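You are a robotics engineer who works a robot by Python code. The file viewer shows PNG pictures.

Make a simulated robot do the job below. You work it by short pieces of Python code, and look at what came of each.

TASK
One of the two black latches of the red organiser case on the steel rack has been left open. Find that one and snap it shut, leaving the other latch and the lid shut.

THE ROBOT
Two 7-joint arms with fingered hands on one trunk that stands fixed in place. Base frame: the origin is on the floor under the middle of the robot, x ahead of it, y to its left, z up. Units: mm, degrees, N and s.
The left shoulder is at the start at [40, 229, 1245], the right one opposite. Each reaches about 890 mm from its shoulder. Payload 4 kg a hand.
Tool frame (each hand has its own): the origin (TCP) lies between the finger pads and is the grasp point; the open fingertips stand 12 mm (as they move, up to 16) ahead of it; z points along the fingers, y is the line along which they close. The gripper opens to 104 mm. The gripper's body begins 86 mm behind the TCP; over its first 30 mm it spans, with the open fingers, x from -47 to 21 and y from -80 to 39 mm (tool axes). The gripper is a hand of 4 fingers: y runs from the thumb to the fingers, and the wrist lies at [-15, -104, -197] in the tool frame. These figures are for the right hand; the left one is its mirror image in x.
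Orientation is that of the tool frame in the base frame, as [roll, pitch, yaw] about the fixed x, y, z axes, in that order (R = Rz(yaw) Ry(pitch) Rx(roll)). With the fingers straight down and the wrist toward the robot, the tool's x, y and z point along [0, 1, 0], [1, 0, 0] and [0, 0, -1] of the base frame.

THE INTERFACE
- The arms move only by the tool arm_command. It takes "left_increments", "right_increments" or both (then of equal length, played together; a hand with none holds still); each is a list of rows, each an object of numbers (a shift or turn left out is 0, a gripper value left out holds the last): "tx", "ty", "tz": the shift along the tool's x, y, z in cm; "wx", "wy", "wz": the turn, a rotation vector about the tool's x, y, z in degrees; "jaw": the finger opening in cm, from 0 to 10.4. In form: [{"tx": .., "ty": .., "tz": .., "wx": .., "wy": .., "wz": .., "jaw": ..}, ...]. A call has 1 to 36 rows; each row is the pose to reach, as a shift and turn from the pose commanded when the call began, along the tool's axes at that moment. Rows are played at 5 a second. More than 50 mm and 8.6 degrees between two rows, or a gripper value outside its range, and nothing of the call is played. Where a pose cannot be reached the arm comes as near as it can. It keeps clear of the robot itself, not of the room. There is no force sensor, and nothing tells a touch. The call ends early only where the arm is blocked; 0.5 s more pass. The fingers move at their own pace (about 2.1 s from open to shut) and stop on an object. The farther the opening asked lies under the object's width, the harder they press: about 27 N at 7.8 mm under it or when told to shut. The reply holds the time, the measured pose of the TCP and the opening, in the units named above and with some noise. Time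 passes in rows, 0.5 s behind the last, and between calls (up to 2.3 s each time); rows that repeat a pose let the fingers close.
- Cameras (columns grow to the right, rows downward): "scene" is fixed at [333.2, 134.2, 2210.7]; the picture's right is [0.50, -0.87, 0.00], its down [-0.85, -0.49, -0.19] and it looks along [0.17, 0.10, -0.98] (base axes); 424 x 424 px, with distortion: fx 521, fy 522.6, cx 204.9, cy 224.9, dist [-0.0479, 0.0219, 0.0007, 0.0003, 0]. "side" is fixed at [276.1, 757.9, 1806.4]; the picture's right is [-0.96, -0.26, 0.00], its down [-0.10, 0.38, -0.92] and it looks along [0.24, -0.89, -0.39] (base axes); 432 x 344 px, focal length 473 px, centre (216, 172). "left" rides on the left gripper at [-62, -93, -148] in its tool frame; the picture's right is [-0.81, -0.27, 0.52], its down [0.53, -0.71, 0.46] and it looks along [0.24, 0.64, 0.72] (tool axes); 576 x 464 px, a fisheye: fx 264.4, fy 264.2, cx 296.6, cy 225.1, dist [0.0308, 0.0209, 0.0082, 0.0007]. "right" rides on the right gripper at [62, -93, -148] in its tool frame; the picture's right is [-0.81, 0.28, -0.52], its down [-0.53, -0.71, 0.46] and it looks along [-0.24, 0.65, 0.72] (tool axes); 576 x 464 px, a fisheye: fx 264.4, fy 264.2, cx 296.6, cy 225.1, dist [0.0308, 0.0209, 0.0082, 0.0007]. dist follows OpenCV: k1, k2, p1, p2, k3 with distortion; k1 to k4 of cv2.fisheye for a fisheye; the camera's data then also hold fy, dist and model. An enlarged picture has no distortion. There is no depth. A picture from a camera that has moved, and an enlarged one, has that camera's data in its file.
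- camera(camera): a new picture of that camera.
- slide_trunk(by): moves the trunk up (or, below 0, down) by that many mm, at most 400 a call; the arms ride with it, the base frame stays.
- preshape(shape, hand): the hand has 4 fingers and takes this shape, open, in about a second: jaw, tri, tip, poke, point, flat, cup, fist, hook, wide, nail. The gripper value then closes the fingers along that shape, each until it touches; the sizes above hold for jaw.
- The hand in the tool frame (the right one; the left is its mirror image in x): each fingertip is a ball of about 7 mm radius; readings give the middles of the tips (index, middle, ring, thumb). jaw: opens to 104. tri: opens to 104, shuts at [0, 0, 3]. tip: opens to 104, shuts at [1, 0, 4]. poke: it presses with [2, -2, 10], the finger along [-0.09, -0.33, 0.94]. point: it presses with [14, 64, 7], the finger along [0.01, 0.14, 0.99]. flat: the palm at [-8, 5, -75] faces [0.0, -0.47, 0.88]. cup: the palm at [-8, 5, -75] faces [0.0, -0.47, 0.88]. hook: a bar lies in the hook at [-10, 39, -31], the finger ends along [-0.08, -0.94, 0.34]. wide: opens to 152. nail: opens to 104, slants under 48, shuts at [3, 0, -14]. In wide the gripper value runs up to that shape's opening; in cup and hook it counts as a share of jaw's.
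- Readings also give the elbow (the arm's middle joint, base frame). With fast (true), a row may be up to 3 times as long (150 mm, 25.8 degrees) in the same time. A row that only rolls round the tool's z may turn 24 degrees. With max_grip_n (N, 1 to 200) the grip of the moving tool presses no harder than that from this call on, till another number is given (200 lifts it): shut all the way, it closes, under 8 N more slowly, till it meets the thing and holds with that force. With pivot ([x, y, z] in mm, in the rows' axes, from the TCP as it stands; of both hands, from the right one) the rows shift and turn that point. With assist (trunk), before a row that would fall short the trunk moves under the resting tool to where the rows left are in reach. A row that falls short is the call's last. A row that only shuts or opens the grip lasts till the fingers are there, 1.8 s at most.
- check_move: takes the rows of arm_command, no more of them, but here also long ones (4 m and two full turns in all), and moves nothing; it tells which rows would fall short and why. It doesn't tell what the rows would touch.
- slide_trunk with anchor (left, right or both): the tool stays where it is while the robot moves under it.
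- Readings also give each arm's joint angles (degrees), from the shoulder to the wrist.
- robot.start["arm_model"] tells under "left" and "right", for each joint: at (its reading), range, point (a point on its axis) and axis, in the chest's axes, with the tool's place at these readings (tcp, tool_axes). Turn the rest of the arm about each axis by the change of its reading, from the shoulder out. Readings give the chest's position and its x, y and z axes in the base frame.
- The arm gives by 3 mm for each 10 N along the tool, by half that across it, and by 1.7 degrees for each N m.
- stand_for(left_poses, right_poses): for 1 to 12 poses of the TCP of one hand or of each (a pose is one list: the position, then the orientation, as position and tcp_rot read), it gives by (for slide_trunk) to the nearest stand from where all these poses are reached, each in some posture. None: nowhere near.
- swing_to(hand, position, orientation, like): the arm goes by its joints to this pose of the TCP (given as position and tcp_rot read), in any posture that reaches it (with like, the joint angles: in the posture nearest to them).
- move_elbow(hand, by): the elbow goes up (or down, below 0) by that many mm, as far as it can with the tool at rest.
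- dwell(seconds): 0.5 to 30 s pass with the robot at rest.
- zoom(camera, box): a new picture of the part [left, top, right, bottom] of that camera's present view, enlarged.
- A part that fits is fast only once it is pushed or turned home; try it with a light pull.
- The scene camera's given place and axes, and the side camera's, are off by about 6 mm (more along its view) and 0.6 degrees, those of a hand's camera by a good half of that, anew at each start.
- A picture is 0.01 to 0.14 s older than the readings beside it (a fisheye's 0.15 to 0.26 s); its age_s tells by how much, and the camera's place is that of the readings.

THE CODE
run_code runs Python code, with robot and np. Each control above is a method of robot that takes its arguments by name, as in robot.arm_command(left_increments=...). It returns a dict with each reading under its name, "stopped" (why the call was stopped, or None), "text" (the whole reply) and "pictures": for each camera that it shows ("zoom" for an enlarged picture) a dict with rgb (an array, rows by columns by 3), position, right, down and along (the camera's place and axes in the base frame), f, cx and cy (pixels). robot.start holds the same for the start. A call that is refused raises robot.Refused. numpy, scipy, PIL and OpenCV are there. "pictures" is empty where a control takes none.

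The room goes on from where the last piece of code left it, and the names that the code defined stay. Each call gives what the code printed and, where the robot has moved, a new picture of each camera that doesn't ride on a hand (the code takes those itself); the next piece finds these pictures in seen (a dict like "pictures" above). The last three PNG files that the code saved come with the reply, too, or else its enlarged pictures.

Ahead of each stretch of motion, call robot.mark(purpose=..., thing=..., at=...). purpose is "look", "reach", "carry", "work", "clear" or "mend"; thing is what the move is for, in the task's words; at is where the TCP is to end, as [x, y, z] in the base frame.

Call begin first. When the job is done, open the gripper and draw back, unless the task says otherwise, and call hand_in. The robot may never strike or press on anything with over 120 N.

Request:
begin()

```text
The code runs in /workdir/runs/start0.
clock: 0.0
left_position: [300.0, 340.1, 1574.2]
left_tcp_rot: [-180.0, 0.0, 90.1]
left_gripper_width: 103.7
left_shape: jaw
left_fingertips: [[-5.7, 58.2, 4.0], [11.3, 58.5, 4.4], [28.5, 59.6, -0.2], [0.3, -59.0, 1.6]]
left_joint angles: [12.6, 139.8, 41.8, 75.3, 132.1, -104.2, 19.9]
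left_elbow: [0.3, 435.2, 1518.1]
right_position: [452.9, -26.0, 1541.7]
right_tcp_rot: [180.0, 0.0, 89.8]
right_gripper_width: 103.7
right_shape: jaw
right_fingertips: [[5.9, 58.0, 3.1], [-11.2, 58.2, 4.3], [-28.5, 59.1, -0.8], [-0.1, -59.8, 2.0]]
right_joint angles: [148.6, 10.0, -87.0, 59.4, -75.3, 106.0, -128.0]
right_elbow: [216.2, -259.5, 1540.9]
trunk travel left (down, up): [-450.0, 57.0]
chest position: [16.1, -0.7, 1244.3]
chest axes: [[0.9999, -0.0004, -0.0133], [0.0004, 1.0, 0.0], [0.0133, 0.0, 0.9999]]
at 0 s; pictures: scene, side
```

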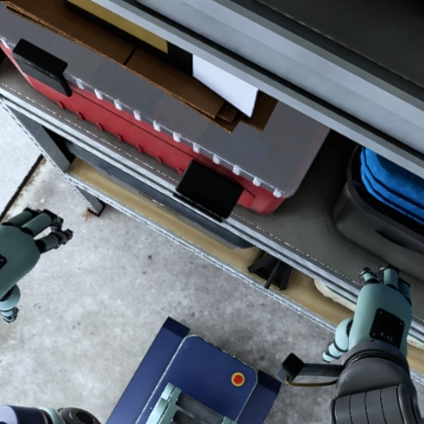

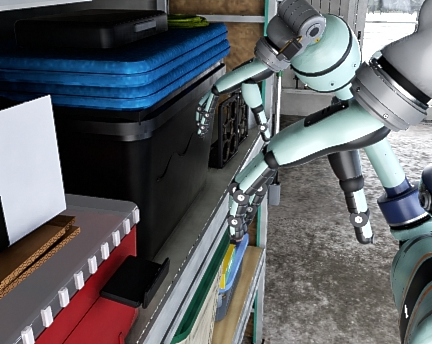

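```python
from PIL import Image
print(robot.start.keys())
def save(p,name,scale=1):
    im=Image.fromarray(p['rgb'])
    if scale!=1: im=im.resize((int(im.width*scale),int(im.height*scale)),Image.LANCZOS)
    im.save(name)
def meta(p): return {k:v for k,v in p.items() if k!='rgb'}
for k,p in robot.start['pictures'].items(): print(k,meta(p))
print(robot.start['arm_model'])
z1=robot.zoom(camera='scene',box=[150,130,270,250])['pictures']['zoom']; print(meta(z1), z1['rgb'].shape)
z2=robot.zoom(camera='scene',box=[0,10,120,130])['pictures']['zoom']
z3=robot.zoom(camera='side',box=[60,200,204,344])['pictures']['zoom']
save(z1,'z1.png');save(z2,'z2.png');save(z3,'z3.png')
```

```text
dict_keys(['stopped', 'text', 'clock', 'left_position', 'left_tcp_rot', 'left_gripper_width', 'left_shape', 'left_fingertips', 'left_joint angles', 'left_elbow', 'right_position', 'right_tcp_rot', 'right_gripper_width', 'right_shape', 'right_fingertips', 'right_joint angles', 'right_elbow', 'trunk travel left (down, up)', 'chest position', 'chest axes', 'pictures', 'arm_model'])
scene {'position': array([ 333.2,  134.2, 2210.7]), 'right': array([ 0.4965, -0.8681,  0.    ]), 'down': array([-0.852 , -0.4872, -0.1917]), 'along': array([ 0.1664,  0.0951, -0.9815]), 'f': 521.0, 'cx': 204.9, 'cy': 224.9, 'fy': 522.6, 'dist': array([-0.0479,  0.0219,  0.0007,  0.0003,  0.    ]), 'model': 'radial', 'age_s': 0.086}
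right {'position': array([ 361.7,   37.6, 1688.2]), 'right': array([ 0.2721, -0.8112,  0.5177]), 'down': array([-0.7151, -0.5303, -0.4553]), 'along': array([ 0.6439, -0.2463, -0.7244]), 'f': 264.4, 'cx': 296.6, 'cy': 225.1, 'fy': 264.2, 'dist': array([0.0308, 0.0209, 0.0082, 0.0007]), 'model': 'fisheye', 'age_s': 0.184}
left {'position': array([ 206.6,  276.7, 1723.1]), 'right': array([-0.2759, -0.809 , -0.5189]), 'down': array([-0.7138,  0.5341, -0.4531]), 'along': array([ 0.6437,  0.2455, -0.7249]), 'f': 264.4, 'cx': 296.6, 'cy': 225.1, 'fy': 264.2, 'dist': array([0.0308, 0.0209, 0.0082, 0.0007]), 'model': 'fisheye', 'age_s': 0.218}
side {'position': array([ 276.1,  757.9, 1806.4]), 'right': array([-0.965 , -0.2621,  0.    ]), 'down': array([-0.1024,  0.3771, -0.9205]), 'along': array([ 0.2412, -0.8883, -0.3908]), 'f': 472.6, 'cx': 216.0, 'cy': 172.0, 'age_s': 0.092}
{'left': {'at': [12.64, 139.84, 41.8, 75.31, 132.15, -104.24, 19.88], 'range': [[-66.0, 170.0], [-23.0, 147.0], [-147.0, 147.0], [2.0, 144.0], [-164.0, 164.0], [-115.0, 115.0], [-172.0, 172.0]], 'point': [[23.5, 157.9, 0.7], [23.5, 228.9, 0.7], [5.2, 295.5, 77.5], [-18.5, 435.6, 274.8], [28.0, 425.2, 368.9], [148.2, 354.6, 531.9], [182.5, 354.7, 488.9]], 'axis': [[0.0, -1.0, 0.0], [0.9728, 0.0, 0.2318], [0.1771, -0.6449, -0.7434], [0.7598, 0.5697, -0.3133], [-0.5602, 0.3292, -0.7601], [-0.2652, -0.9406, -0.2119], [-0.6227, -0.0006, 0.7824]], 'slides': [False, False, False, False, False, False, False], 'tcp': [257.9, 339.7, 337.5], 'tool_axes': [[-0.0008, 1.0, 0.0002], [0.9996, 0.0008, 0.0265], [0.0265, 0.0002, -0.9996]]}, 'right': {'at': [148.64, 10.03, -86.98, 59.36, -75.32, 106.0, -127.98], 'range': [[-66.0, 170.0], [-23.0, 147.0], [-147.0, 147.0], [2.0, 144.0], [-164.0, 164.0], [-115.0, 115.0], [-172.0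, 172.0]], 'point': [[23.5, -158.0, 0.7], [23.5, -228.9, 0.7], [75.3, -246.9, 88.3], [197.5, -259.0, 298.1], [239.5, -202.4, 376.4], [302.3, -39.9, 501.7], [336.6, -40.0, 458.7]], 'axis': [[0.0, -1.0, 0.0], [0.8607, 0.0, -0.5091], [0.5013, -0.1742, 0.8475], [-0.8642, -0.0519, 0.5005], [0.2926, 0.7573, 0.5839], [-0.615, 0.6166, -0.4915], [0.6232, -0.0018, -0.7821]], 'slides': [False, False, False, False, False, False, False], 'tcp': [412.1, -25.3, 307.3], 'tool_axes': [[0.0024, 1.0, -0.0004], [0.9996, -0.0024, 0.0271], [0.0271, -0.0005, -0.9996]]}}
{'position': array([ 333.2,  134.2, 2210.7]), 'right': array([ 0.4965, -0.8681,  0.    ]), 'down': array([-0.852 , -0.4872, -0.1917]), 'along': array([ 0.1664,  0.0951, -0.9815]), 'f': 1836.5, 'cx': 193.8, 'cy': 335.0, 'age_s': 0.086} (424, 424, 3)
at 0 s; pictures: z1.png, z2.png, z3.png
```

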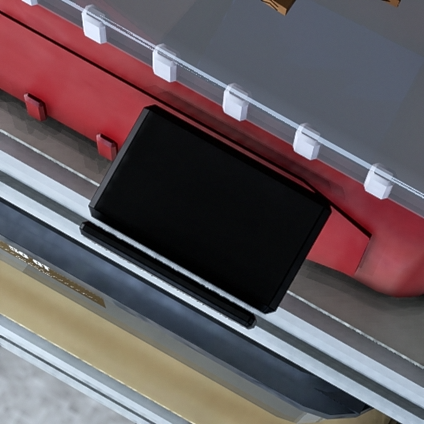

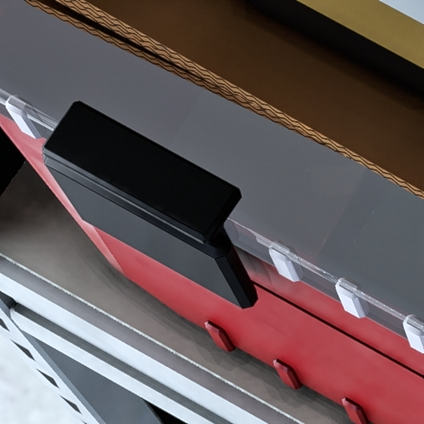

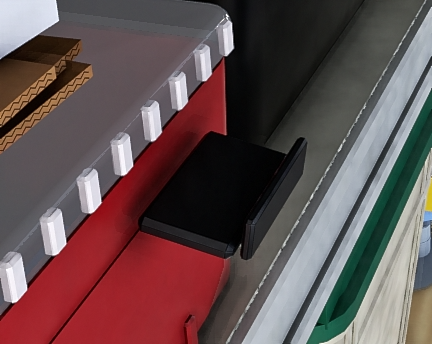

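```python
L0=robot.camera(camera='left')['pictures']['left']; R0=robot.camera(camera='right')['pictures']['right']
save(L0,'l.png',1.5);save(R0,'r.png',1.5)
S0=robot.camera(camera='scene')['pictures']['scene']; D0=robot.camera(camera='side')['pictures']['side']
save(S0,'s.png',2)
```

```text
at 0 s; pictures: l.png, r.png, s.png
```

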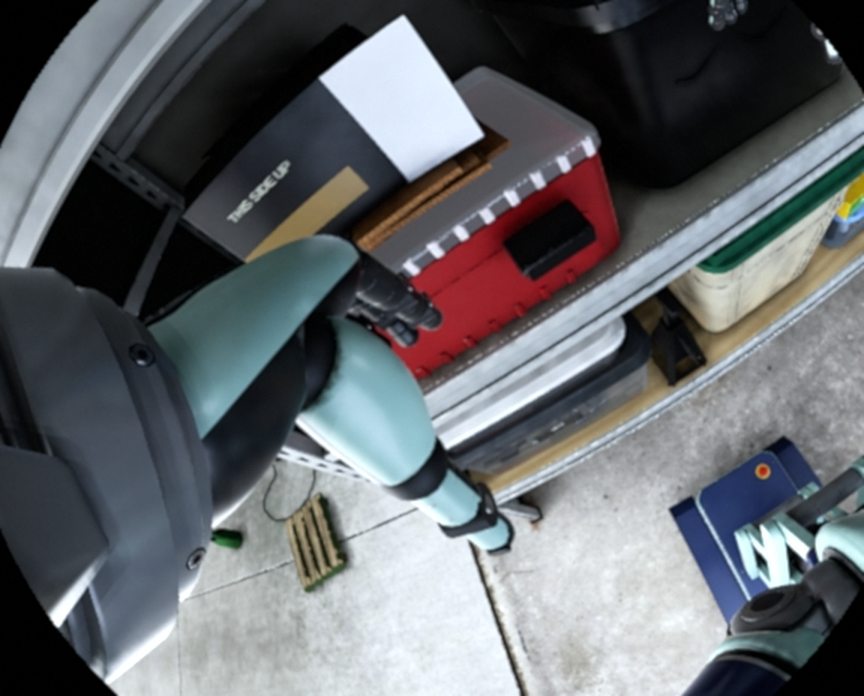

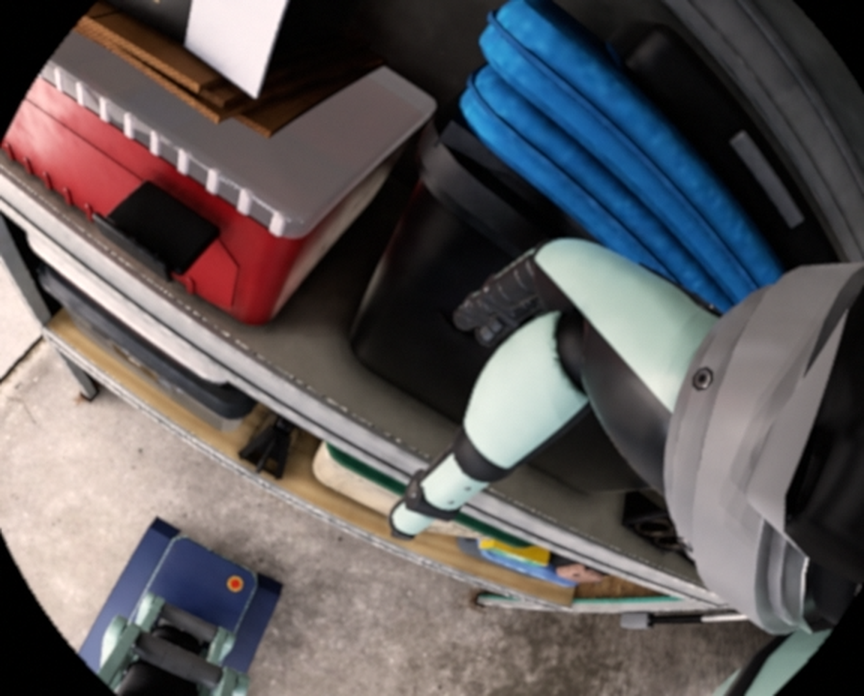

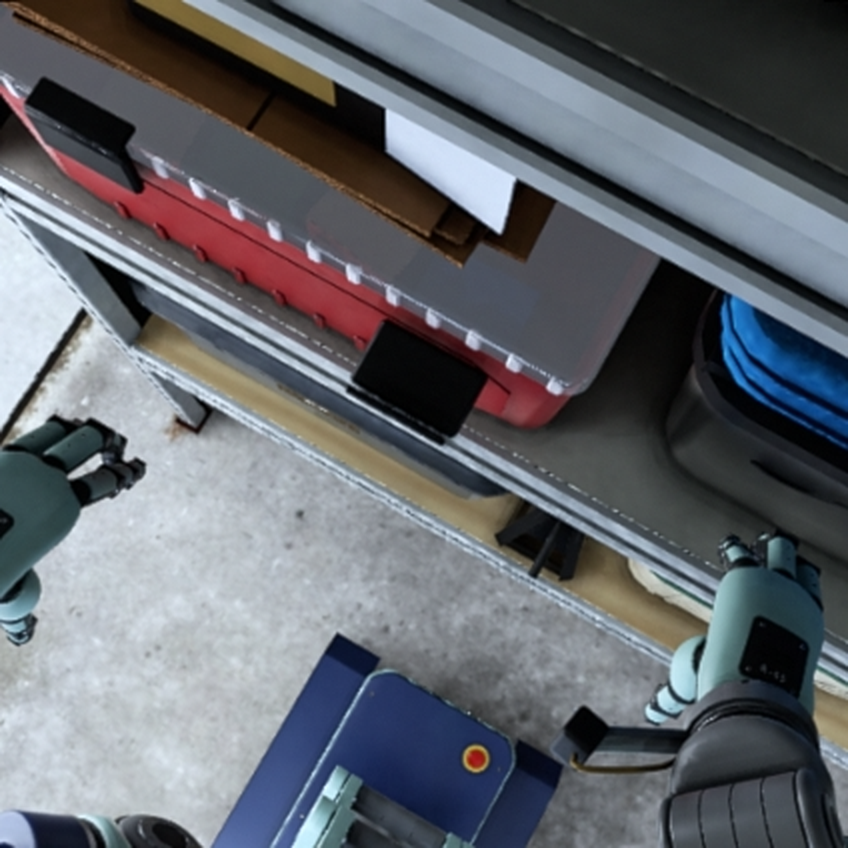

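```python
def zm(cam,box,name,scale=2,gamma=0.55):
    p=robot.zoom(camera=cam,box=box)['pictures']['zoom']
    a=(255*(p['rgb']/255.)**gamma).astype(np.uint8)
    im=Image.fromarray(a); im=im.resize((im.width*scale,im.height*scale),Image.BICUBIC); im.save(name)
    print(name,meta(p),p['rgb'].shape)
    return p
ZS=zm('scene',[165,145,255,235],'a.png')
ZD=zm('side',[85,235,185,315],'b.png')
ZR=zm('right',[50,100,170,200],'c.png')
```

```text
a.png {'position': array([ 333.2,  134.2, 2210.7]), 'right': array([ 0.4965, -0.8681,  0.    ]), 'down': array([-0.852 , -0.4872, -0.1917]), 'along': array([ 0.1664,  0.0951, -0.9815]), 'f': 2449.2, 'cx': 188.0, 'cy': 375.6, 'age_s': 0.086} (424, 424, 3)
b.png {'position': array([ 276.1,  757.9, 1806.4]), 'right': array([-0.965 , -0.2621,  0.    ]), 'down': array([-0.1024,  0.3771, -0.9205]), 'along': array([ 0.2412, -0.8883, -0.3908]), 'f': 2032.0, 'cx': 564.3, 'cy': -270.9, 'age_s': 0.092} (344, 432, 3)
c.png {'position': array([ 361.7,   37.6, 1688.2]), 'right': array([ 0.2721, -0.8112,  0.5177]), 'down': array([-0.7151, -0.5303, -0.4553]), 'along': array([ 0.6439, -0.2463, -0.7244]), 'f': 687.0, 'cx': 930.2, 'cy': 559.0, 'age_s': 0.184} (576, 576, 3)
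at 0 s; pictures: a.png, b.png, c.png
```

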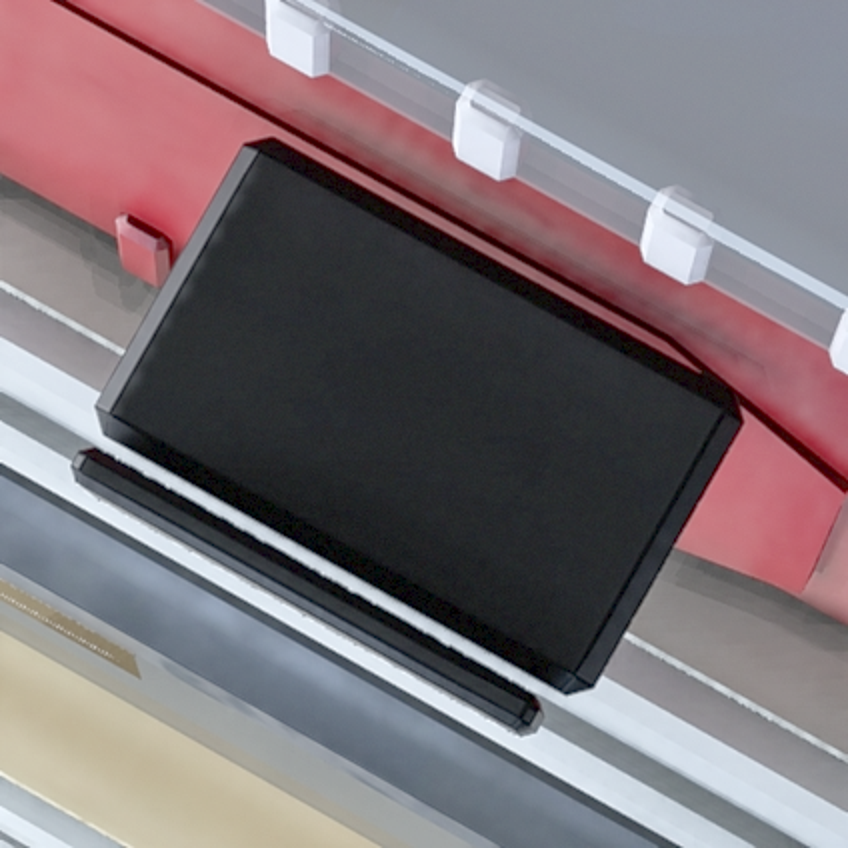

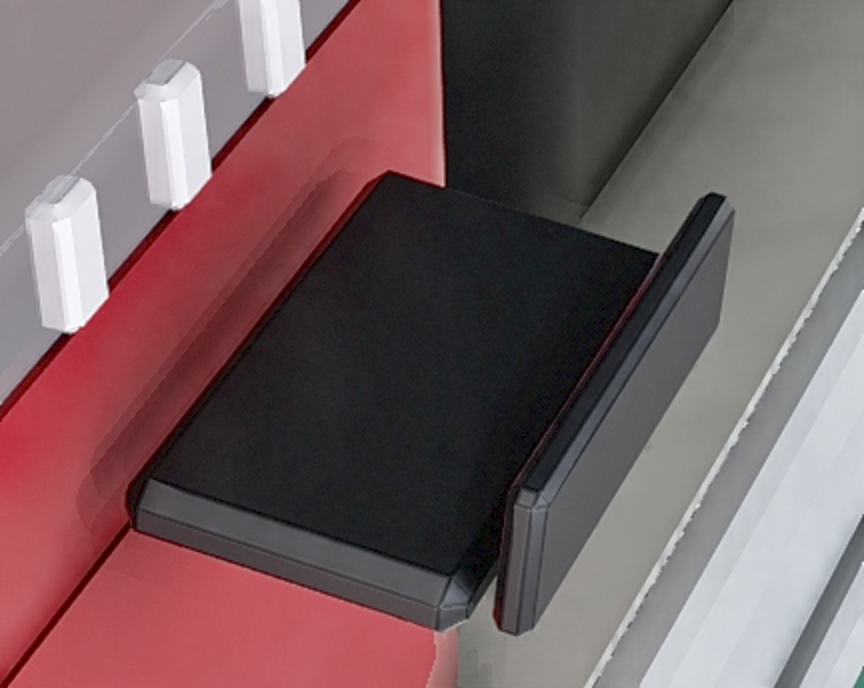

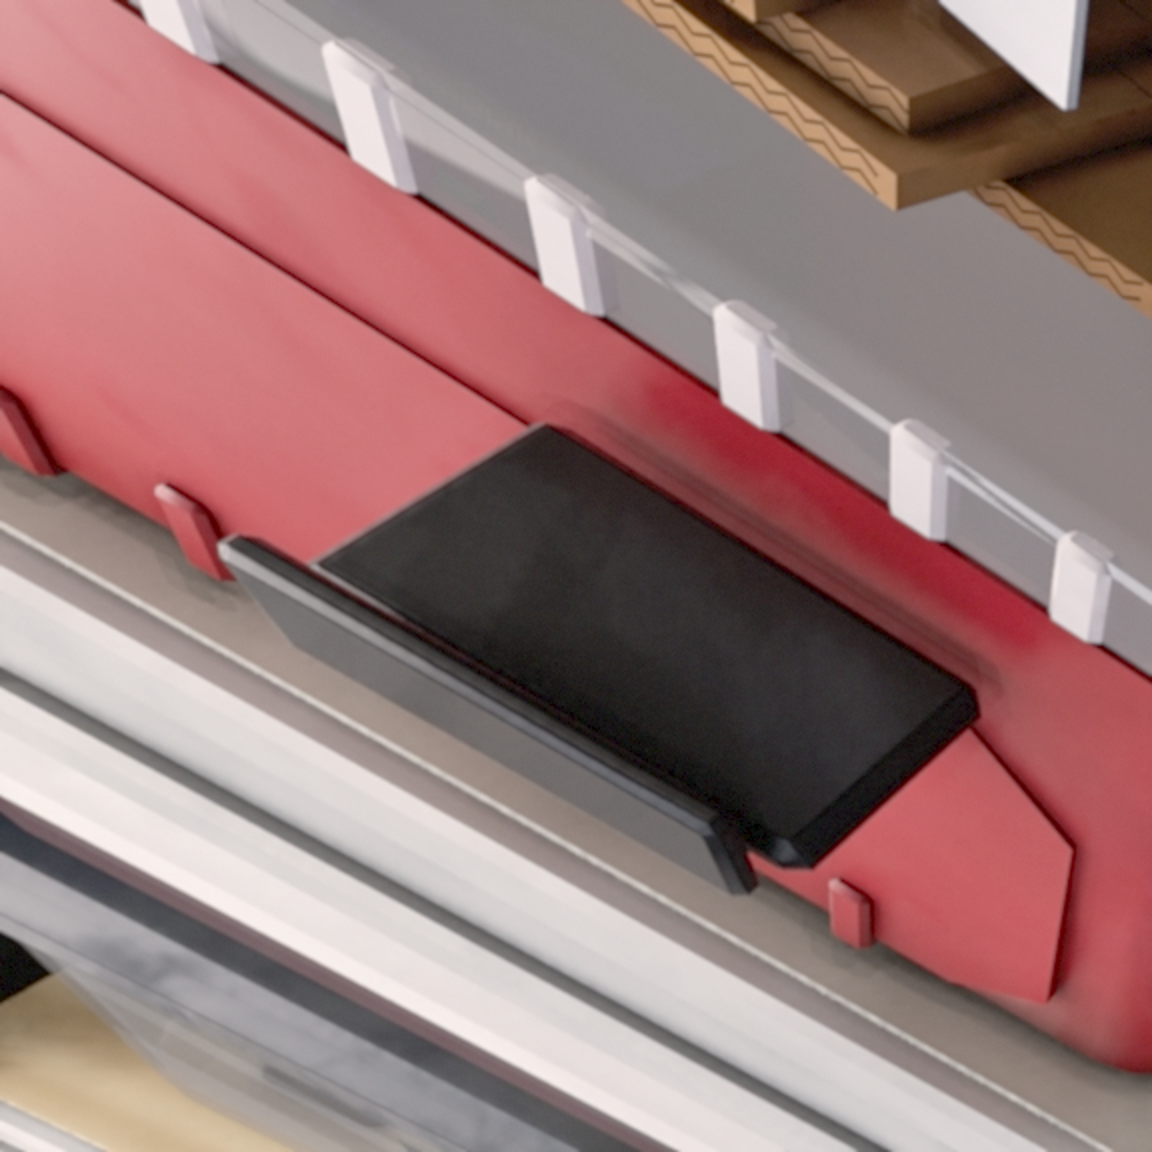

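```python
ZL=zm('left',[320,85,420,195],'a.png')
ZS2=zm('scene',[0,25,90,115],'b.png')
ZD2=zm('side',[0,180,216,344],'c.png')
```

```text
a.png {'position': array([ 206.6,  276.7, 1723.1]), 'right': array([-0.2759, -0.809 , -0.5189]), 'down': array([-0.7138,  0.5341, -0.4531]), 'along': array([ 0.6437,  0.2455, -0.7249]), 'f': 1134.0, 'cx': -73.3, 'cy': 705.8, 'age_s': 0.218} (576, 576, 3)
b.png {'position': array([ 333.2,  134.2, 2210.7]), 'right': array([ 0.4965, -0.8681,  0.    ]), 'down': array([-0.852 , -0.4872, -0.1917]), 'along': array([ 0.1664,  0.0951, -0.9815]), 'f': 2394.3, 'cx': 954.5, 'cy': 929.3, 'age_s': 0.086} (424, 424, 3)
c.png {'position': array([ 276.1,  757.9, 1806.4]), 'right': array([-0.965 , -0.2621,  0.    ]), 'down': array([-0.1024,  0.3771, -0.9205]), 'along': array([ 0.2412, -0.8883, -0.3908]), 'f': 945.1, 'cx': 432.0, 'cy': 0.0, 'age_s': 0.092} (344, 432, 3)
at 0 s; pictures: a.png, b.png, c.png
```

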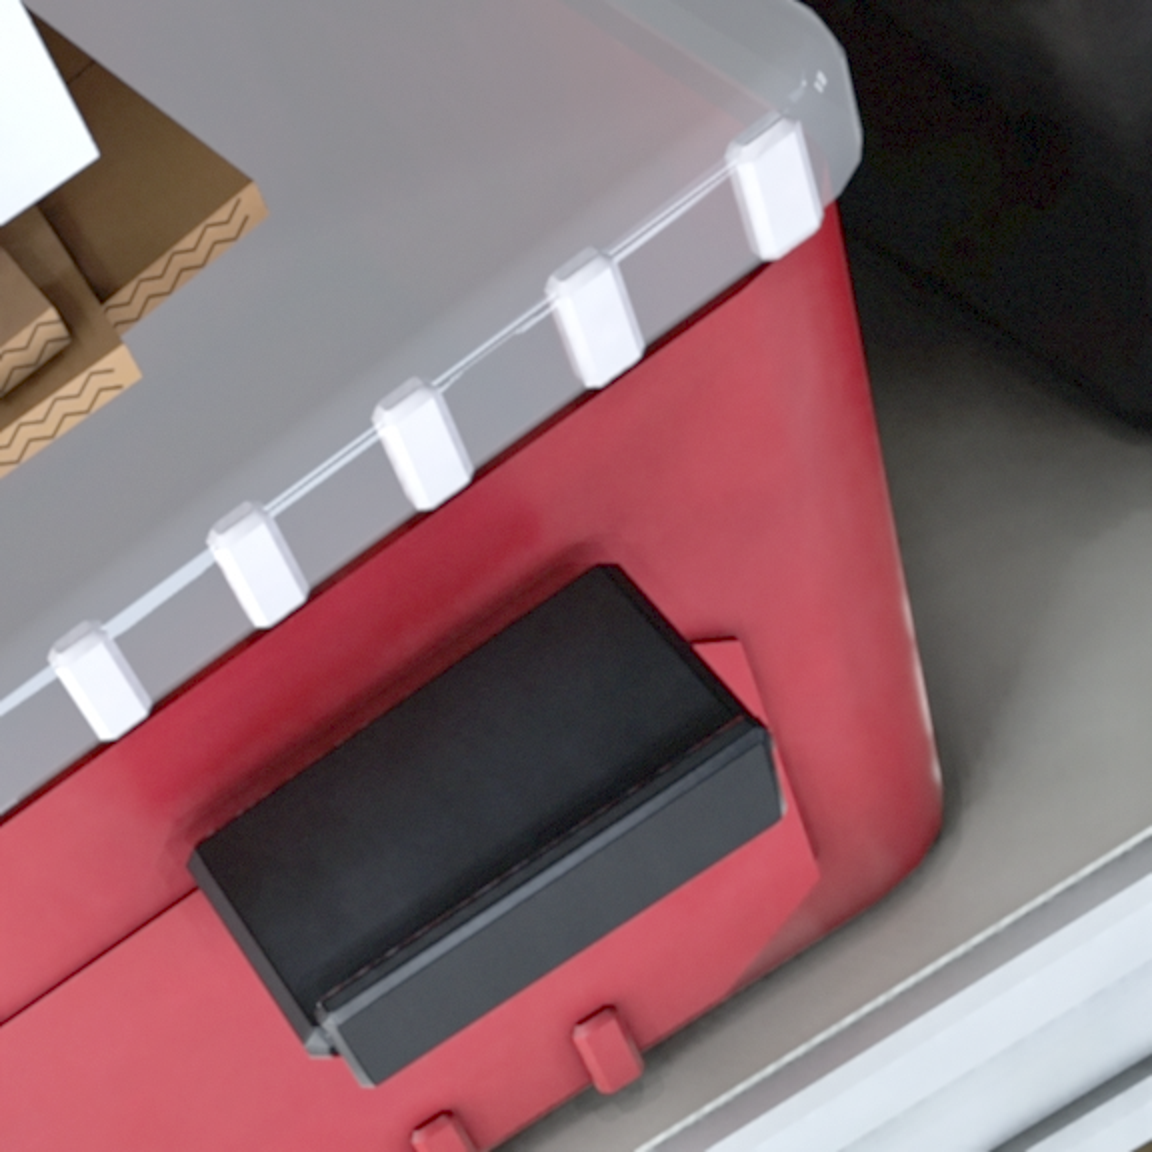

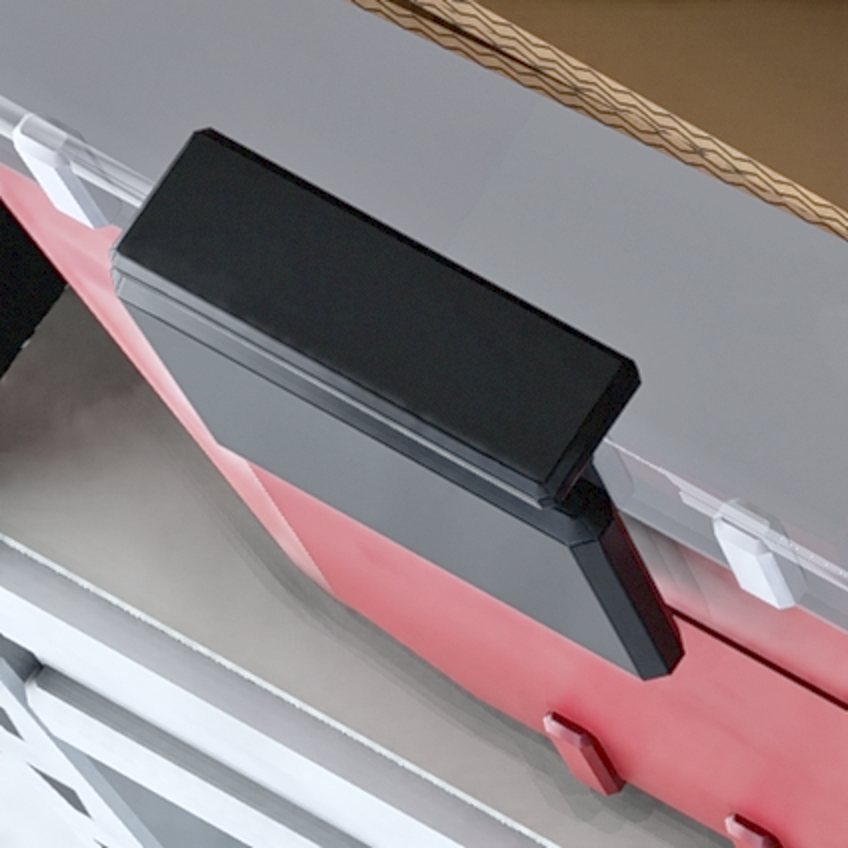

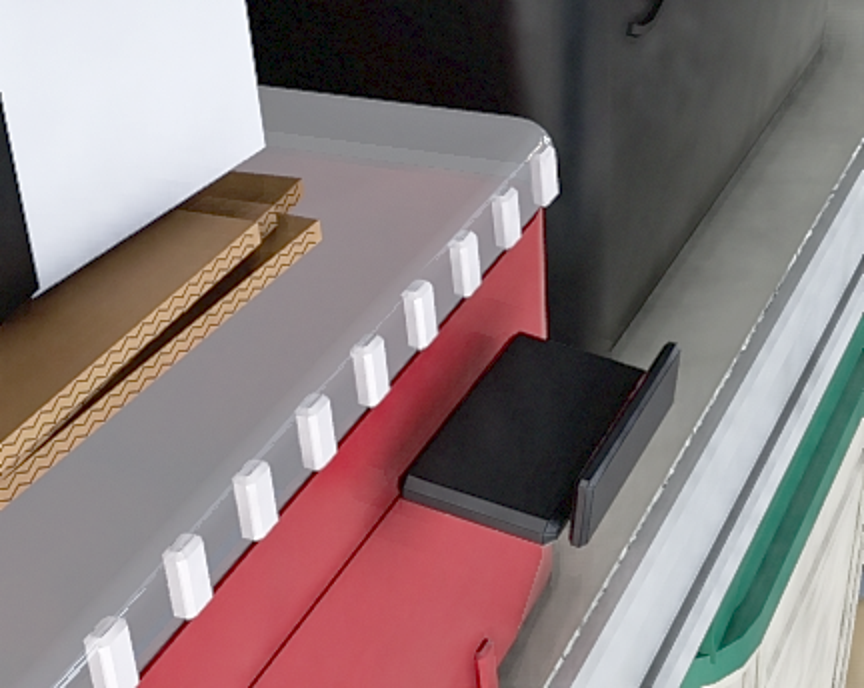

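```python
def ray(p,uv,s=2):
    u=(uv[0]+.5)/s-.5; v=(uv[1]+.5)/s-.5
    d=p['along']+p['right']*(u-p['cx'])/p['f']+p['down']*(v-p['cy'])/p['f']
    return p['position'],d/np.linalg.norm(d)
def tri(obs,name=''):
    A=np.zeros((3,3));b=np.zeros(3);rs=[ray(*o) for o in obs]
    for o,d in rs:
        M=np.eye(3)-np.outer(d,d);A+=M;b+=M@o
    x=np.linalg.solve(A,b)
    print(name,x.round(1),[np.round((np.eye(3)-np.outer(d,d))@(o-x),1).tolist() for o,d in rs])
    return x
def proj(p,X,s=2):
    d=np.asarray(X,float)-p['position']; z=d@p['along']
    return ((p['cx']+p['f']*(d@p['right'])/z+.5)*s-.5,(p['cy']+p['f']*(d@p['down'])/z+.5)*s-.5)
def onz(p,uv,z,s=2):
    o,d=ray(p,uv,s); return o+d*(z-o[2])/d[2]
OBS={
'A':[(ZS,(258,152)),(ZD,(150,478)),(ZR,(545,428)),(ZL,(197,850))],
'B':[(ZS,(727,400)),(ZD,(388,175)),(ZR,(962,684)),(ZL,(603,567))],
'C':[(ZS,(112,414)),(ZD,(449,575)),(ZR,(318,567))],
'D':[(ZS,(575,672)),(ZR,(790,838))],
'E':[(ZS,(87,461)),(ZD,(528,490)),(ZR,(237,541)),(ZL,(327,1012))],
'F':[(ZS,(527,711)),(ZD,(716,196)),(ZR,(713,818)),(ZL,(755,728))],
'G':[(ZD,(533,628)),(ZR,(295,645)),(ZL,(378,1083))],
'H':[(ZD,(719,327)),(ZR,(730,890)),(ZL,(781,817))],
'rib1top':[(ZD2,(543,149)),(ZR,(1085,540)),(ZL,(765,135))],
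'rib2top':[(ZD2,(505,190)),(ZR,(920,430)),(ZL,(582,266))],
'rib3top':[(ZS,(675,200)),(ZD2,(464,234)),(ZR,(745,312)),(ZL,(405,394))],
'rib4top':[(ZS,(487,94)),(ZD2,(417,284)),(ZR,(557,185)),(ZL,(238,518))],
'rib5top':[(ZD2,(369,338)),(ZR,(355,52)),(ZL,(80,637))],
'rib4bot':[(ZS,(488,170)),(ZD2,(424,348)),(ZR,(580,308)),(ZL,(280,616))],
}
P={k:tri(v,k) for k,v in OBS.items()}
```

```text
A [ 567.2  275.7 1399.5] [[-14.3, 7.8, -2.4], [2.9, 2.7, -1.1], [9.6, -7.1, 1.5], [1.8, -3.3, 2.1]]
B [ 566.8  183.8 1400.9] [[-12.7, 7.5, -2.9], [3.5, 3.4, -2.2], [8.7, -6.5, 3.4], [0.4, -4.4, 1.8]]
C [ 516.1  277.4 1388.9] [[-14.2, 6.1, -1.8], [2.6, 0.7, 0.7], [11.6, -6.8, 1.1]]
D [ 508.9  181.3 1404.5] [[-10.3, 8.9, -1.5], [10.3, -8.9, 1.5]]
E [ 503.4  272.5 1406.7] [[-14.4, 7.2, -1.5], [2.3, 1.8, -0.8], [10.9, -5.9, 1.1], [1.2, -3.1, 1.2]]
F [ 502.1  186.9 1408.3] [[-13.9, 6.8, -2.2], [3.8, 2.6, -1.6], [9.9, -5.7, 2.4], [0.2, -3.7, 1.3]]
G [ 513.1  268.4 1375.1] [[-3.7, -0.1, -1.8], [4.3, 0.3, 2.4], [-0.7, -0.2, -0.6]]
H [ 512.3  182.8 1376.5] [[-3.2, 0.4, -2.3], [4.3, 1.3, 2.7], [-1.1, -1.7, -0.5]]
rib1top [ 568.9  144.4 1465.1] [[4.2, 4.8, -4.9], [1.5, 7.9, 5.6], [-5.7, -12.8, -0.7]]
rib2top [ 570.3  177.6 1464.1] [[3.7, 4.9, -4.9], [0.8, 7.5, 5.8], [-4.5, -12.4, -0.9]]
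rib3top [ 567.6  211.1 1464.3] [[-6.3, -1.2, -2.0], [6.2, 6.4, -4.7], [2.5, 5.5, 6.9], [-2.4, -10.7, -0.1]]
rib4top [ 568.9  245.4 1463.1] [[-6.7, -0.7, -2.1], [5.8, 6.5, -4.4], [2.4, 4.8, 7.0], [-1.6, -10.6, -0.5]]
rib5top [ 573.8  279.6 1461. ] [[2.0, 4.5, -4.3], [-0.3, 6.0, 6.4], [-1.8, -10.4, -2.1]]
rib4bot [ 568.1  245.4 1438.1] [[-9.3, -3.4, -3.2], [6.1, 7.3, -5.0], [3.6, 5.0, 7.5], [-0.4, -8.9, 0.7]]
at 0 s; pictures: none, as the robot has not moved
```

```python
from scipy.spatial.transform import Rotation as Rot
st=robot.start
def pose(r,h): return np.array(r[h+'_position']),Rot.from_euler('xyz',r[h+'_tcp_rot'],degrees=True).as_matrix()
tips={}
for h in ('left','right'):
    p,R=pose(st,h); tips[h]=p+np.array(st[h+'_fingertips'])@R.T; print(h,tips[h].round(1))
from PIL import ImageDraw
def zm2(cam,box,name,pts,scale=2,gamma=0.6):
    p=zm(cam,box,name,scale,gamma)
    im=Image.open(name); d=ImageDraw.Draw(im)
    for X in pts:
        u,v=proj(p,X,scale); print('  ',round(u),round(v)); d.ellipse([u-3,v-3,u+3,v+3],outline=(255,0,0))
    im.save(name); return p
HS1=zm2('scene',[0,195,135,330],'a.png',tips['left'])
HS2=zm2('scene',[305,255,425,375],'b.png',tips['right'])
HD=zm2('side',[180,80,400,260],'c.png',np.vstack([tips['left'],tips['right']]),scale=3)
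```

```text
left [[ 358.2  334.5 1570.2]
 [ 358.5  351.5 1569.8]
 [ 359.6  368.7 1574.4]
 [ 241.   340.3 1572.6]]
right [[ 510.9  -20.3 1538.6]
 [ 511.1  -37.4 1537.4]
 [ 511.9  -54.7 1542.5]
 [ 393.1  -25.9 1539.7]]
a.png {'position': array([ 333.2,  134.2, 2210.7]), 'right': array([ 0.4965, -0.8681,  0.    ]), 'down': array([-0.852 , -0.4872, -0.1917]), 'along': array([ 0.1664,  0.0951, -0.9815]), 'f': 1616.3, 'cx': 641.1, 'cy': 94.7, 'age_s': 0.086} (424, 424, 3)
   482 209
   412 167
   337 117
   131 705
Traceback (most recent call last):
  File "code6", line 16, in <module>
    HS2=zm2('scene',[305,255,425,375],'b.png',tips['right'])
  File "code6", line 10, in zm2
    p=zm(cam,box,name,scale,gamma)
  File "code3", line 3, in zm
    p=robot.zoom(camera=cam,box=box)['pictures']['zoom']
      ~~~~~~~~~~^^^^^^^^^^^^^^^^^^^^
Refused: 425 is not a number from 0 to 424
at 0 s; pictures: a.png
```

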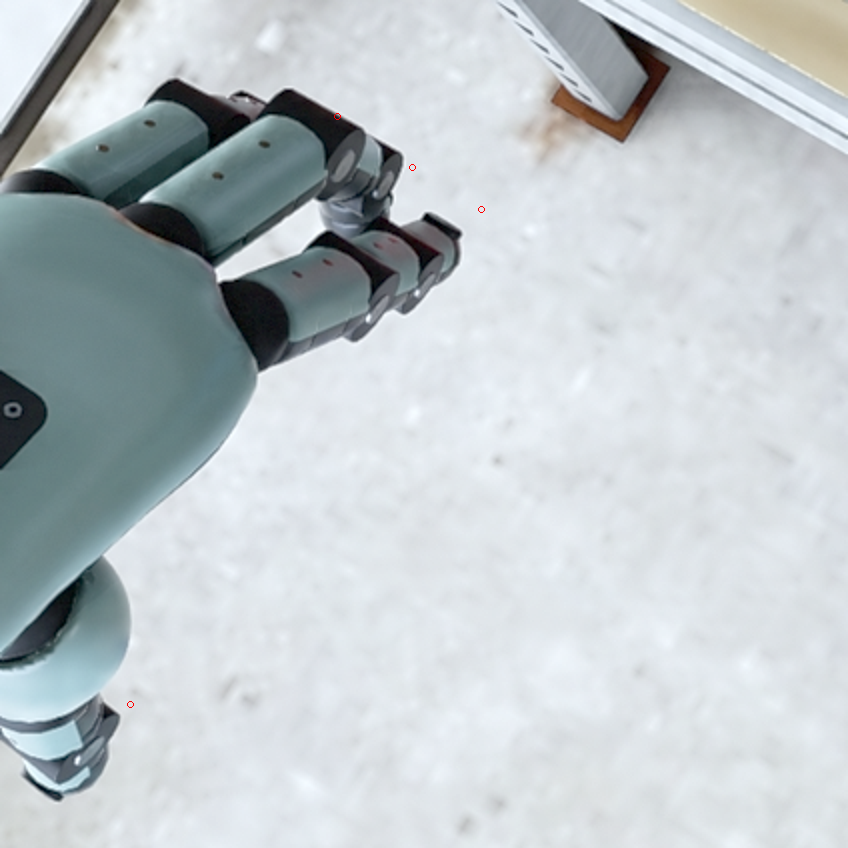

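```python
HS2=zm2('scene',[304,255,424,375],'b.png',tips['right'])
HD=zm2('side',[180,80,400,260],'c.png',np.vstack([tips['left'],tips['right']]),scale=3)
```

```text
b.png {'position': array([ 333.2,  134.2, 2210.7]), 'right': array([ 0.4965, -0.8681,  0.    ]), 'down': array([-0.852 , -0.4872, -0.1917]), 'along': array([ 0.1664,  0.0951, -0.9815]), 'f': 1809.3, 'cx': -344.8, 'cy': -102.6, 'age_s': 0.086} (424, 424, 3)
   504 78
   585 123
   681 163
   245 657
c.png {'position': array([ 276.1,  757.9, 1806.4]), 'right': array([-0.965 , -0.2621,  0.    ]), 'down': array([-0.1024,  0.3771, -0.9205]), 'along': array([ 0.2412, -0.8883, -0.3908]), 'f': 903.1, 'cx': 74.6, 'cy': 175.8, 'age_s': 0.092} (344, 432, 3)
   401 802
   379 850
   352 874
   1080 895
   153 303
   168 290
   180 259
   527 326
at 0 s; pictures: b.png, c.png
```

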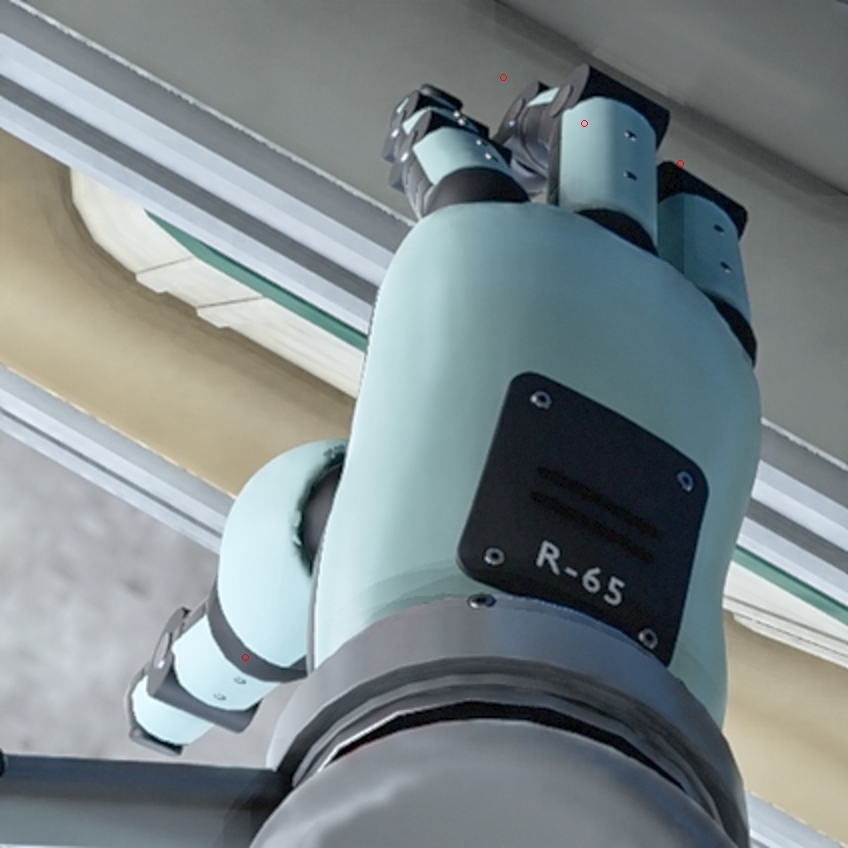

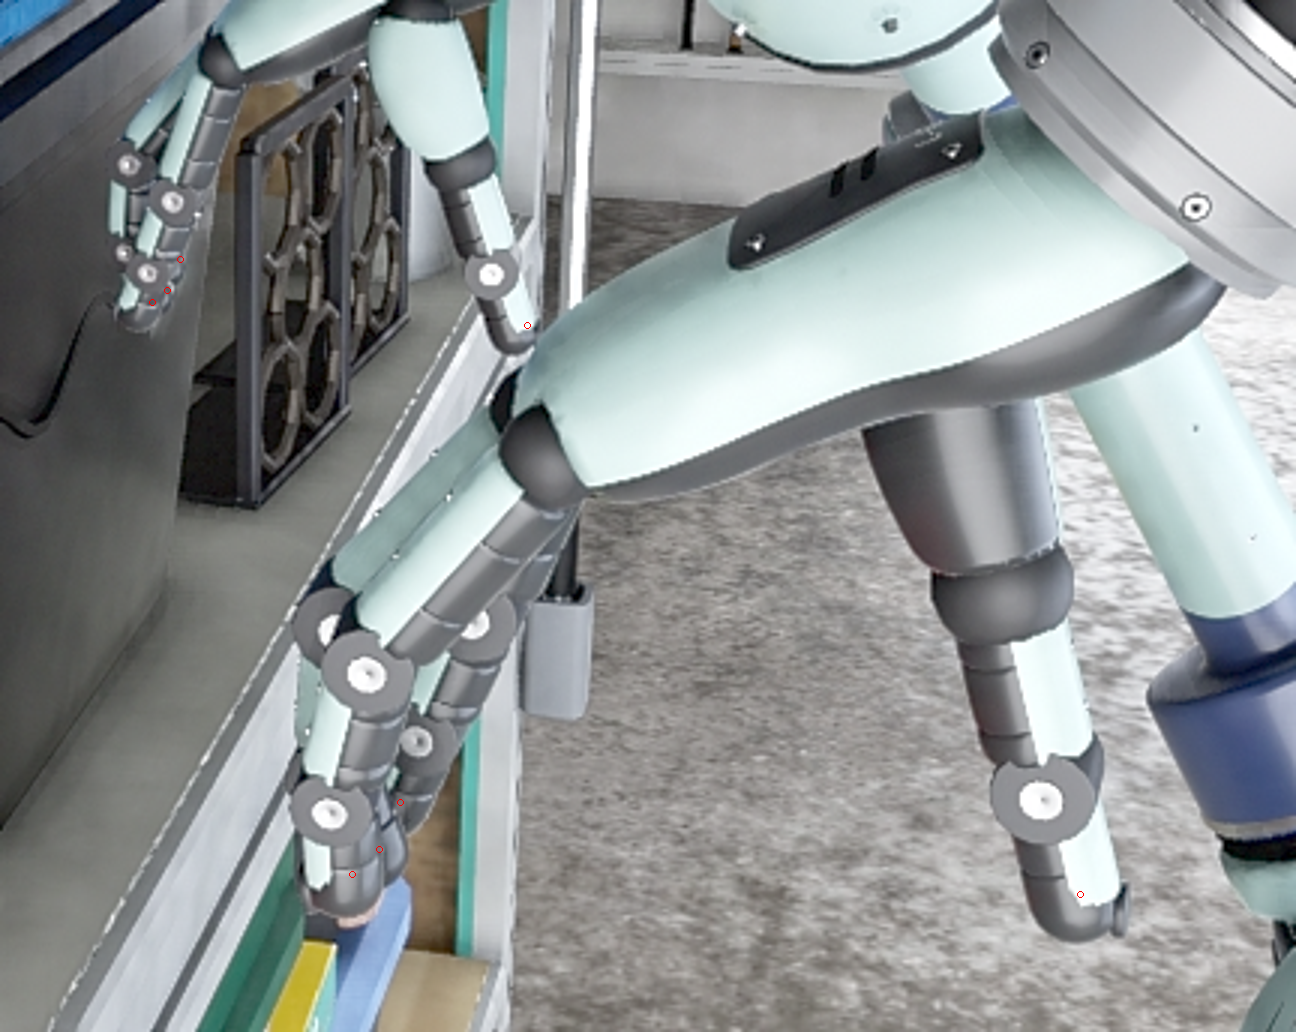

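```python
from scipy.optimize import least_squares
for k in ['rib1top','rib2top','rib3top','rib4top','rib5top','rib4bot']: OBS.pop(k)
OBS.update({
'rib1top':[(ZD2,(543,149)),(ZL,(765,135))],
'rib2top':[(ZD2,(505,190)),(ZR,(1085,540)),(ZL,(582,266))],
'rib3top':[(ZS,(675,200)),(ZD2,(464,234)),(ZR,(920,430)),(ZL,(405,394))],
'rib4top':[(ZS,(487,94)),(ZD2,(417,284)),(ZR,(745,312)),(ZL,(238,518))],
'rib5top':[(ZD2,(369,338)),(ZR,(557,185)),(ZL,(80,637))],
'rib6top':[(ZD2,(315,396)),(ZR,(355,52))],
'rib4bot':[(ZS,(488,172)),(ZD2,(424,348)),(ZR,(765,428)),(ZL,(282,616))],
'card':[(ZD2,(320,220)),(ZL,(254,181))],
'card2':[(ZD2,(301,179)),(ZR,(897,178))],
'paper':[(ZD2,(265,147)),(ZR,(1072,107)),(ZL,(99,155))],
'panelcorner':[(ZR,(1072,850)),(ZL,(738,640))],
'panelcorner2':[(ZS,(808,590)),(ZR,(1048,1000)),(ZL,(818,878))],
})
OBS.pop('card2')
KN=[(HS1,(425,250),2,tips['left'][0]),(HS1,(70,760),2,tips['left'][3]),(HS2,(425,120),2,tips['right'][0]),(HS2,(165,715),2,tips['right'][3]),
(HD,(1070,903),3,tips['left'][3]),(HD,(341,884),3,tips['left'][2]),(HD,(514,333),3,tips['right'][3]),(HD,(139,312),3,tips['right'][0])]
cams=[ZS,ZD,ZR,ZL]
def cid(p): return int(np.argmin([np.linalg.norm(p['position']-c['position']) for c in cams]))
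def adj(p,c):
    q=dict(p); R=Rot.from_rotvec(np.radians(c[3:])).as_matrix()
    q['position']=p['position']+c[:3]
    for k in('right','down','along'): q[k]=R@p[k]
    return q
names=list(OBS)
X0=np.array([tri(OBS[k],k) for k in names])
sig=np.array([[5,5,7,.5,.5,.5],[5,7,5,.5,.5,.5],[3,3,3,.3,.3,.3],[3,3,3,.3,.3,.3]])
def res(x):
    C=x[:24].reshape(4,6);X=x[24:].reshape(-1,3);r=[(C/sig).ravel()]
    for k,Xk in zip(names,X):
        for p,uv in OBS[k]:
            o,d=ray(adj(p,C[cid(p)]),uv); r.append(np.cross(Xk-o,d)/0.7)
    for p,uv,s,Xk in KN:
        o,d=ray(adj(p,C[cid(p)]),uv,s); r.append(np.cross(Xk-o,d)/1.5)
    return np.concatenate(r)
sol=least_squares(res,np.r_[np.zeros(24),X0.ravel()],loss='soft_l1')
C=sol.x[:24].reshape(4,6); print(C.round(2))
P={k:tri([(adj(p,C[cid(p)]),uv) for p,uv in OBS[k]],k) for k in names}
print(res(sol.x)[-24:].reshape(-1,3).round(1)*1.5)
```

```text
A [ 567.2  275.7 1399.5] [[-14.3, 7.8, -2.4], [2.9, 2.7, -1.1], [9.6, -7.1, 1.5], [1.8, -3.3, 2.1]]
B [ 566.8  183.8 1400.9] [[-12.7, 7.5, -2.9], [3.5, 3.4, -2.2], [8.7, -6.5, 3.4], [0.4, -4.4, 1.8]]
C [ 516.1  277.4 1388.9] [[-14.2, 6.1, -1.8], [2.6, 0.7, 0.7], [11.6, -6.8, 1.1]]
D [ 508.9  181.3 1404.5] [[-10.3, 8.9, -1.5], [10.3, -8.9, 1.5]]
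E [ 503.4  272.5 1406.7] [[-14.4, 7.2, -1.5], [2.3, 1.8, -0.8], [10.9, -5.9, 1.1], [1.2, -3.1, 1.2]]
F [ 502.1  186.9 1408.3] [[-13.9, 6.8, -2.2], [3.8, 2.6, -1.6], [9.9, -5.7, 2.4], [0.2, -3.7, 1.3]]
G [ 513.1  268.4 1375.1] [[-3.7, -0.1, -1.8], [4.3, 0.3, 2.4], [-0.7, -0.2, -0.6]]
H [ 512.3  182.8 1376.5] [[-3.2, 0.4, -2.3], [4.3, 1.3, 2.7], [-1.1, -1.7, -0.5]]
rib1top [ 586.9  122.  1445.8] [[-0.6, 0.3, -1.0], [0.6, -0.3, 1.0]]
rib2top [ 586.1  161.1 1449.2] [[-1.5, 0.8, -2.5], [2.2, 1.1, 2.7], [-0.7, -1.9, -0.2]]
rib3top [ 576.8  202.2 1453.4] [[-11.9, 8.9, -2.7], [3.6, 3.1, -1.6], [7.8, -7.5, 2.4], [0.5, -4.4, 2.0]]
rib4top [ 578.1  237.7 1452.3] [[-12.4, 8.7, -2.5], [3.3, 2.9, -1.3], [8.2, -7.2, 1.9], [0.9, -4.3, 1.9]]
rib5top [ 587.5  269.1 1448.1] [[-2.4, 0.2, -2.3], [2.6, 0.1, 2.5], [-0.2, -0.3, -0.3]]
rib6top [ 587.5  304.9 1448.2] [[-2.4, 0.1, -2.2], [2.4, -0.1, 2.2]]
rib4bot [ 577.7  236.9 1425.7] [[-15.4, 6.7, -3.5], [3.8, 3.5, -1.7], [9.3, -8.1, 2.1], [2.2, -2.1, 3.1]]
card [ 651.2  193.9 1452.7] [[-4.9, 2.8, -9.4], [4.9, -2.8, 9.4]]
paper [ 655.1  215.3 1486.5] [[-2.1, 0.3, -3.0], [1.6, -0.3, 2.0], [0.5, 0.0, 1.0]]
panelcorner [ 588.8  154.6 1346.9] [[1.6, 0.8, 1.4], [-1.6, -0.8, -1.4]]
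panelcorner2 [ 568.9  158.9 1288. ] [[-9.8, 8.2, -2.1], [10.8, -9.4, 3.3], [-1.0, 1.2, -1.2]]
[[ 4.43 -4.81  2.32 -0.15 -0.78 -0.3 ]
 [-0.96  0.17  1.03 -0.06 -0.36 -0.3 ]
 [-9.76  0.96  3.66  0.19  0.07  0.24]
 [ 2.93  2.56 -0.66 -0.02  0.18  0.16]]
A [ 569.7  275.5 1400.6] [[-0.1, 0.0, -0.0], [0.2, -0.1, 0.2], [-0.2, -0.2, -0.3], [0.1, 0.3, 0.1]]
B [ 570.2  183.2 1400.8] [[0.4, 0.0, 0.1], [-0.1, 0.0, -0.1], [0.0, 0.4, 0.2], [-0.3, -0.5, -0.2]]
C [ 518.3  275.5 1391.6] [[-0.0, 0.1, 0.0], [0.1, -0.0, 0.1], [-0.1, -0.1, -0.1]]
D [ 517.7  183.1 1393.3] [[-0.2, 0.2, -0.0], [0.2, -0.2, 0.0]]
E [ 505.1  272.3 1408.2] [[0.2, -0.2, 0.0], [-0.1, -0.2, 0.1], [0.1, 0.0, 0.1], [-0.2, 0.3, -0.2]]
F [ 504.5  186.5 1408.7] [[-0.3, -0.5, -0.1], [0.5, 0.1, 0.1], [0.0, 0.3, 0.2], [-0.3, 0.0, -0.3]]
G [ 506.5  271.8 1381.2] [[-0.4, 0.1, -0.3], [0.1, -0.0, 0.0], [0.3, -0.1, 0.3]]
H [ 506.1  187.  1382.1] [[-0.5, 0.2, -0.6], [0.2, 0.2, 0.2], [0.3, -0.4, 0.4]]
rib1top [ 579.7  129.4 1453.1] [[0.2, -0.1, 0.4], [-0.2, 0.1, -0.4]]
rib2top [ 579.6  165.7 1453.7] [[0.3, 0.1, 0.1], [-0.0, 0.3, 0.1], [-0.3, -0.3, -0.2]]
rib3top [ 580.   201.9 1453.9] [[0.6, 1.2, 0.3], [-0.2, -0.3, 0.3], [-0.2, -0.3, -0.4], [-0.3, -0.6, -0.2]]
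rib4top [ 580.8  237.6 1453.3] [[0.7, 0.9, 0.3], [-0.1, -0.2, 0.3], [-0.3, 0.0, -0.3], [-0.3, -0.7, -0.3]]
rib5top [ 580.2  272.9 1453.3] [[0.2, 0.1, 0.1], [0.1, 0.3, 0.3], [-0.3, -0.4, -0.4]]
rib6top [ 580.   308.8 1453.7] [[0.2, -0.0, 0.2], [-0.2, 0.0, -0.2]]
rib4bot [ 580.5  236.7 1426.4] [[-2.0, -1.0, -0.8], [0.5, 0.3, -0.0], [0.5, -0.9, -0.2], [1.0, 1.6, 1.0]]
card [ 644.3  198.9 1458.7] [[-3.9, 2.2, -7.4], [3.9, -2.2, 7.4]]
paper [ 647.6  219.6 1490.9] [[-0.5, -0.3, -0.1], [0.4, -0.5, 0.1], [0.1, 0.8, -0.1]]
panelcorner [ 581.5  159.3 1350.6] [[-0.5, -0.2, -0.4], [0.5, 0.2, 0.4]]
panelcorner2 [ 581.9  159.5 1270.7] [[-0.2, -0.2, -0.1], [0.4, 0.1, 0.2], [-0.2, 0.1, -0.2]]
[[-0.6  -1.5  -0.45]
 [-1.5   0.45  0.45]
 [ 0.6   0.15  0.15]
 [ 0.3   3.15 -0.75]
 [ 0.6   0.15 -0.3 ]
 [-0.   -0.15  0.15]
 [-0.15 -0.15  0.45]
 [-0.3  -0.3   0.75]]
at 0 s; pictures: none, as the robot has not moved
```

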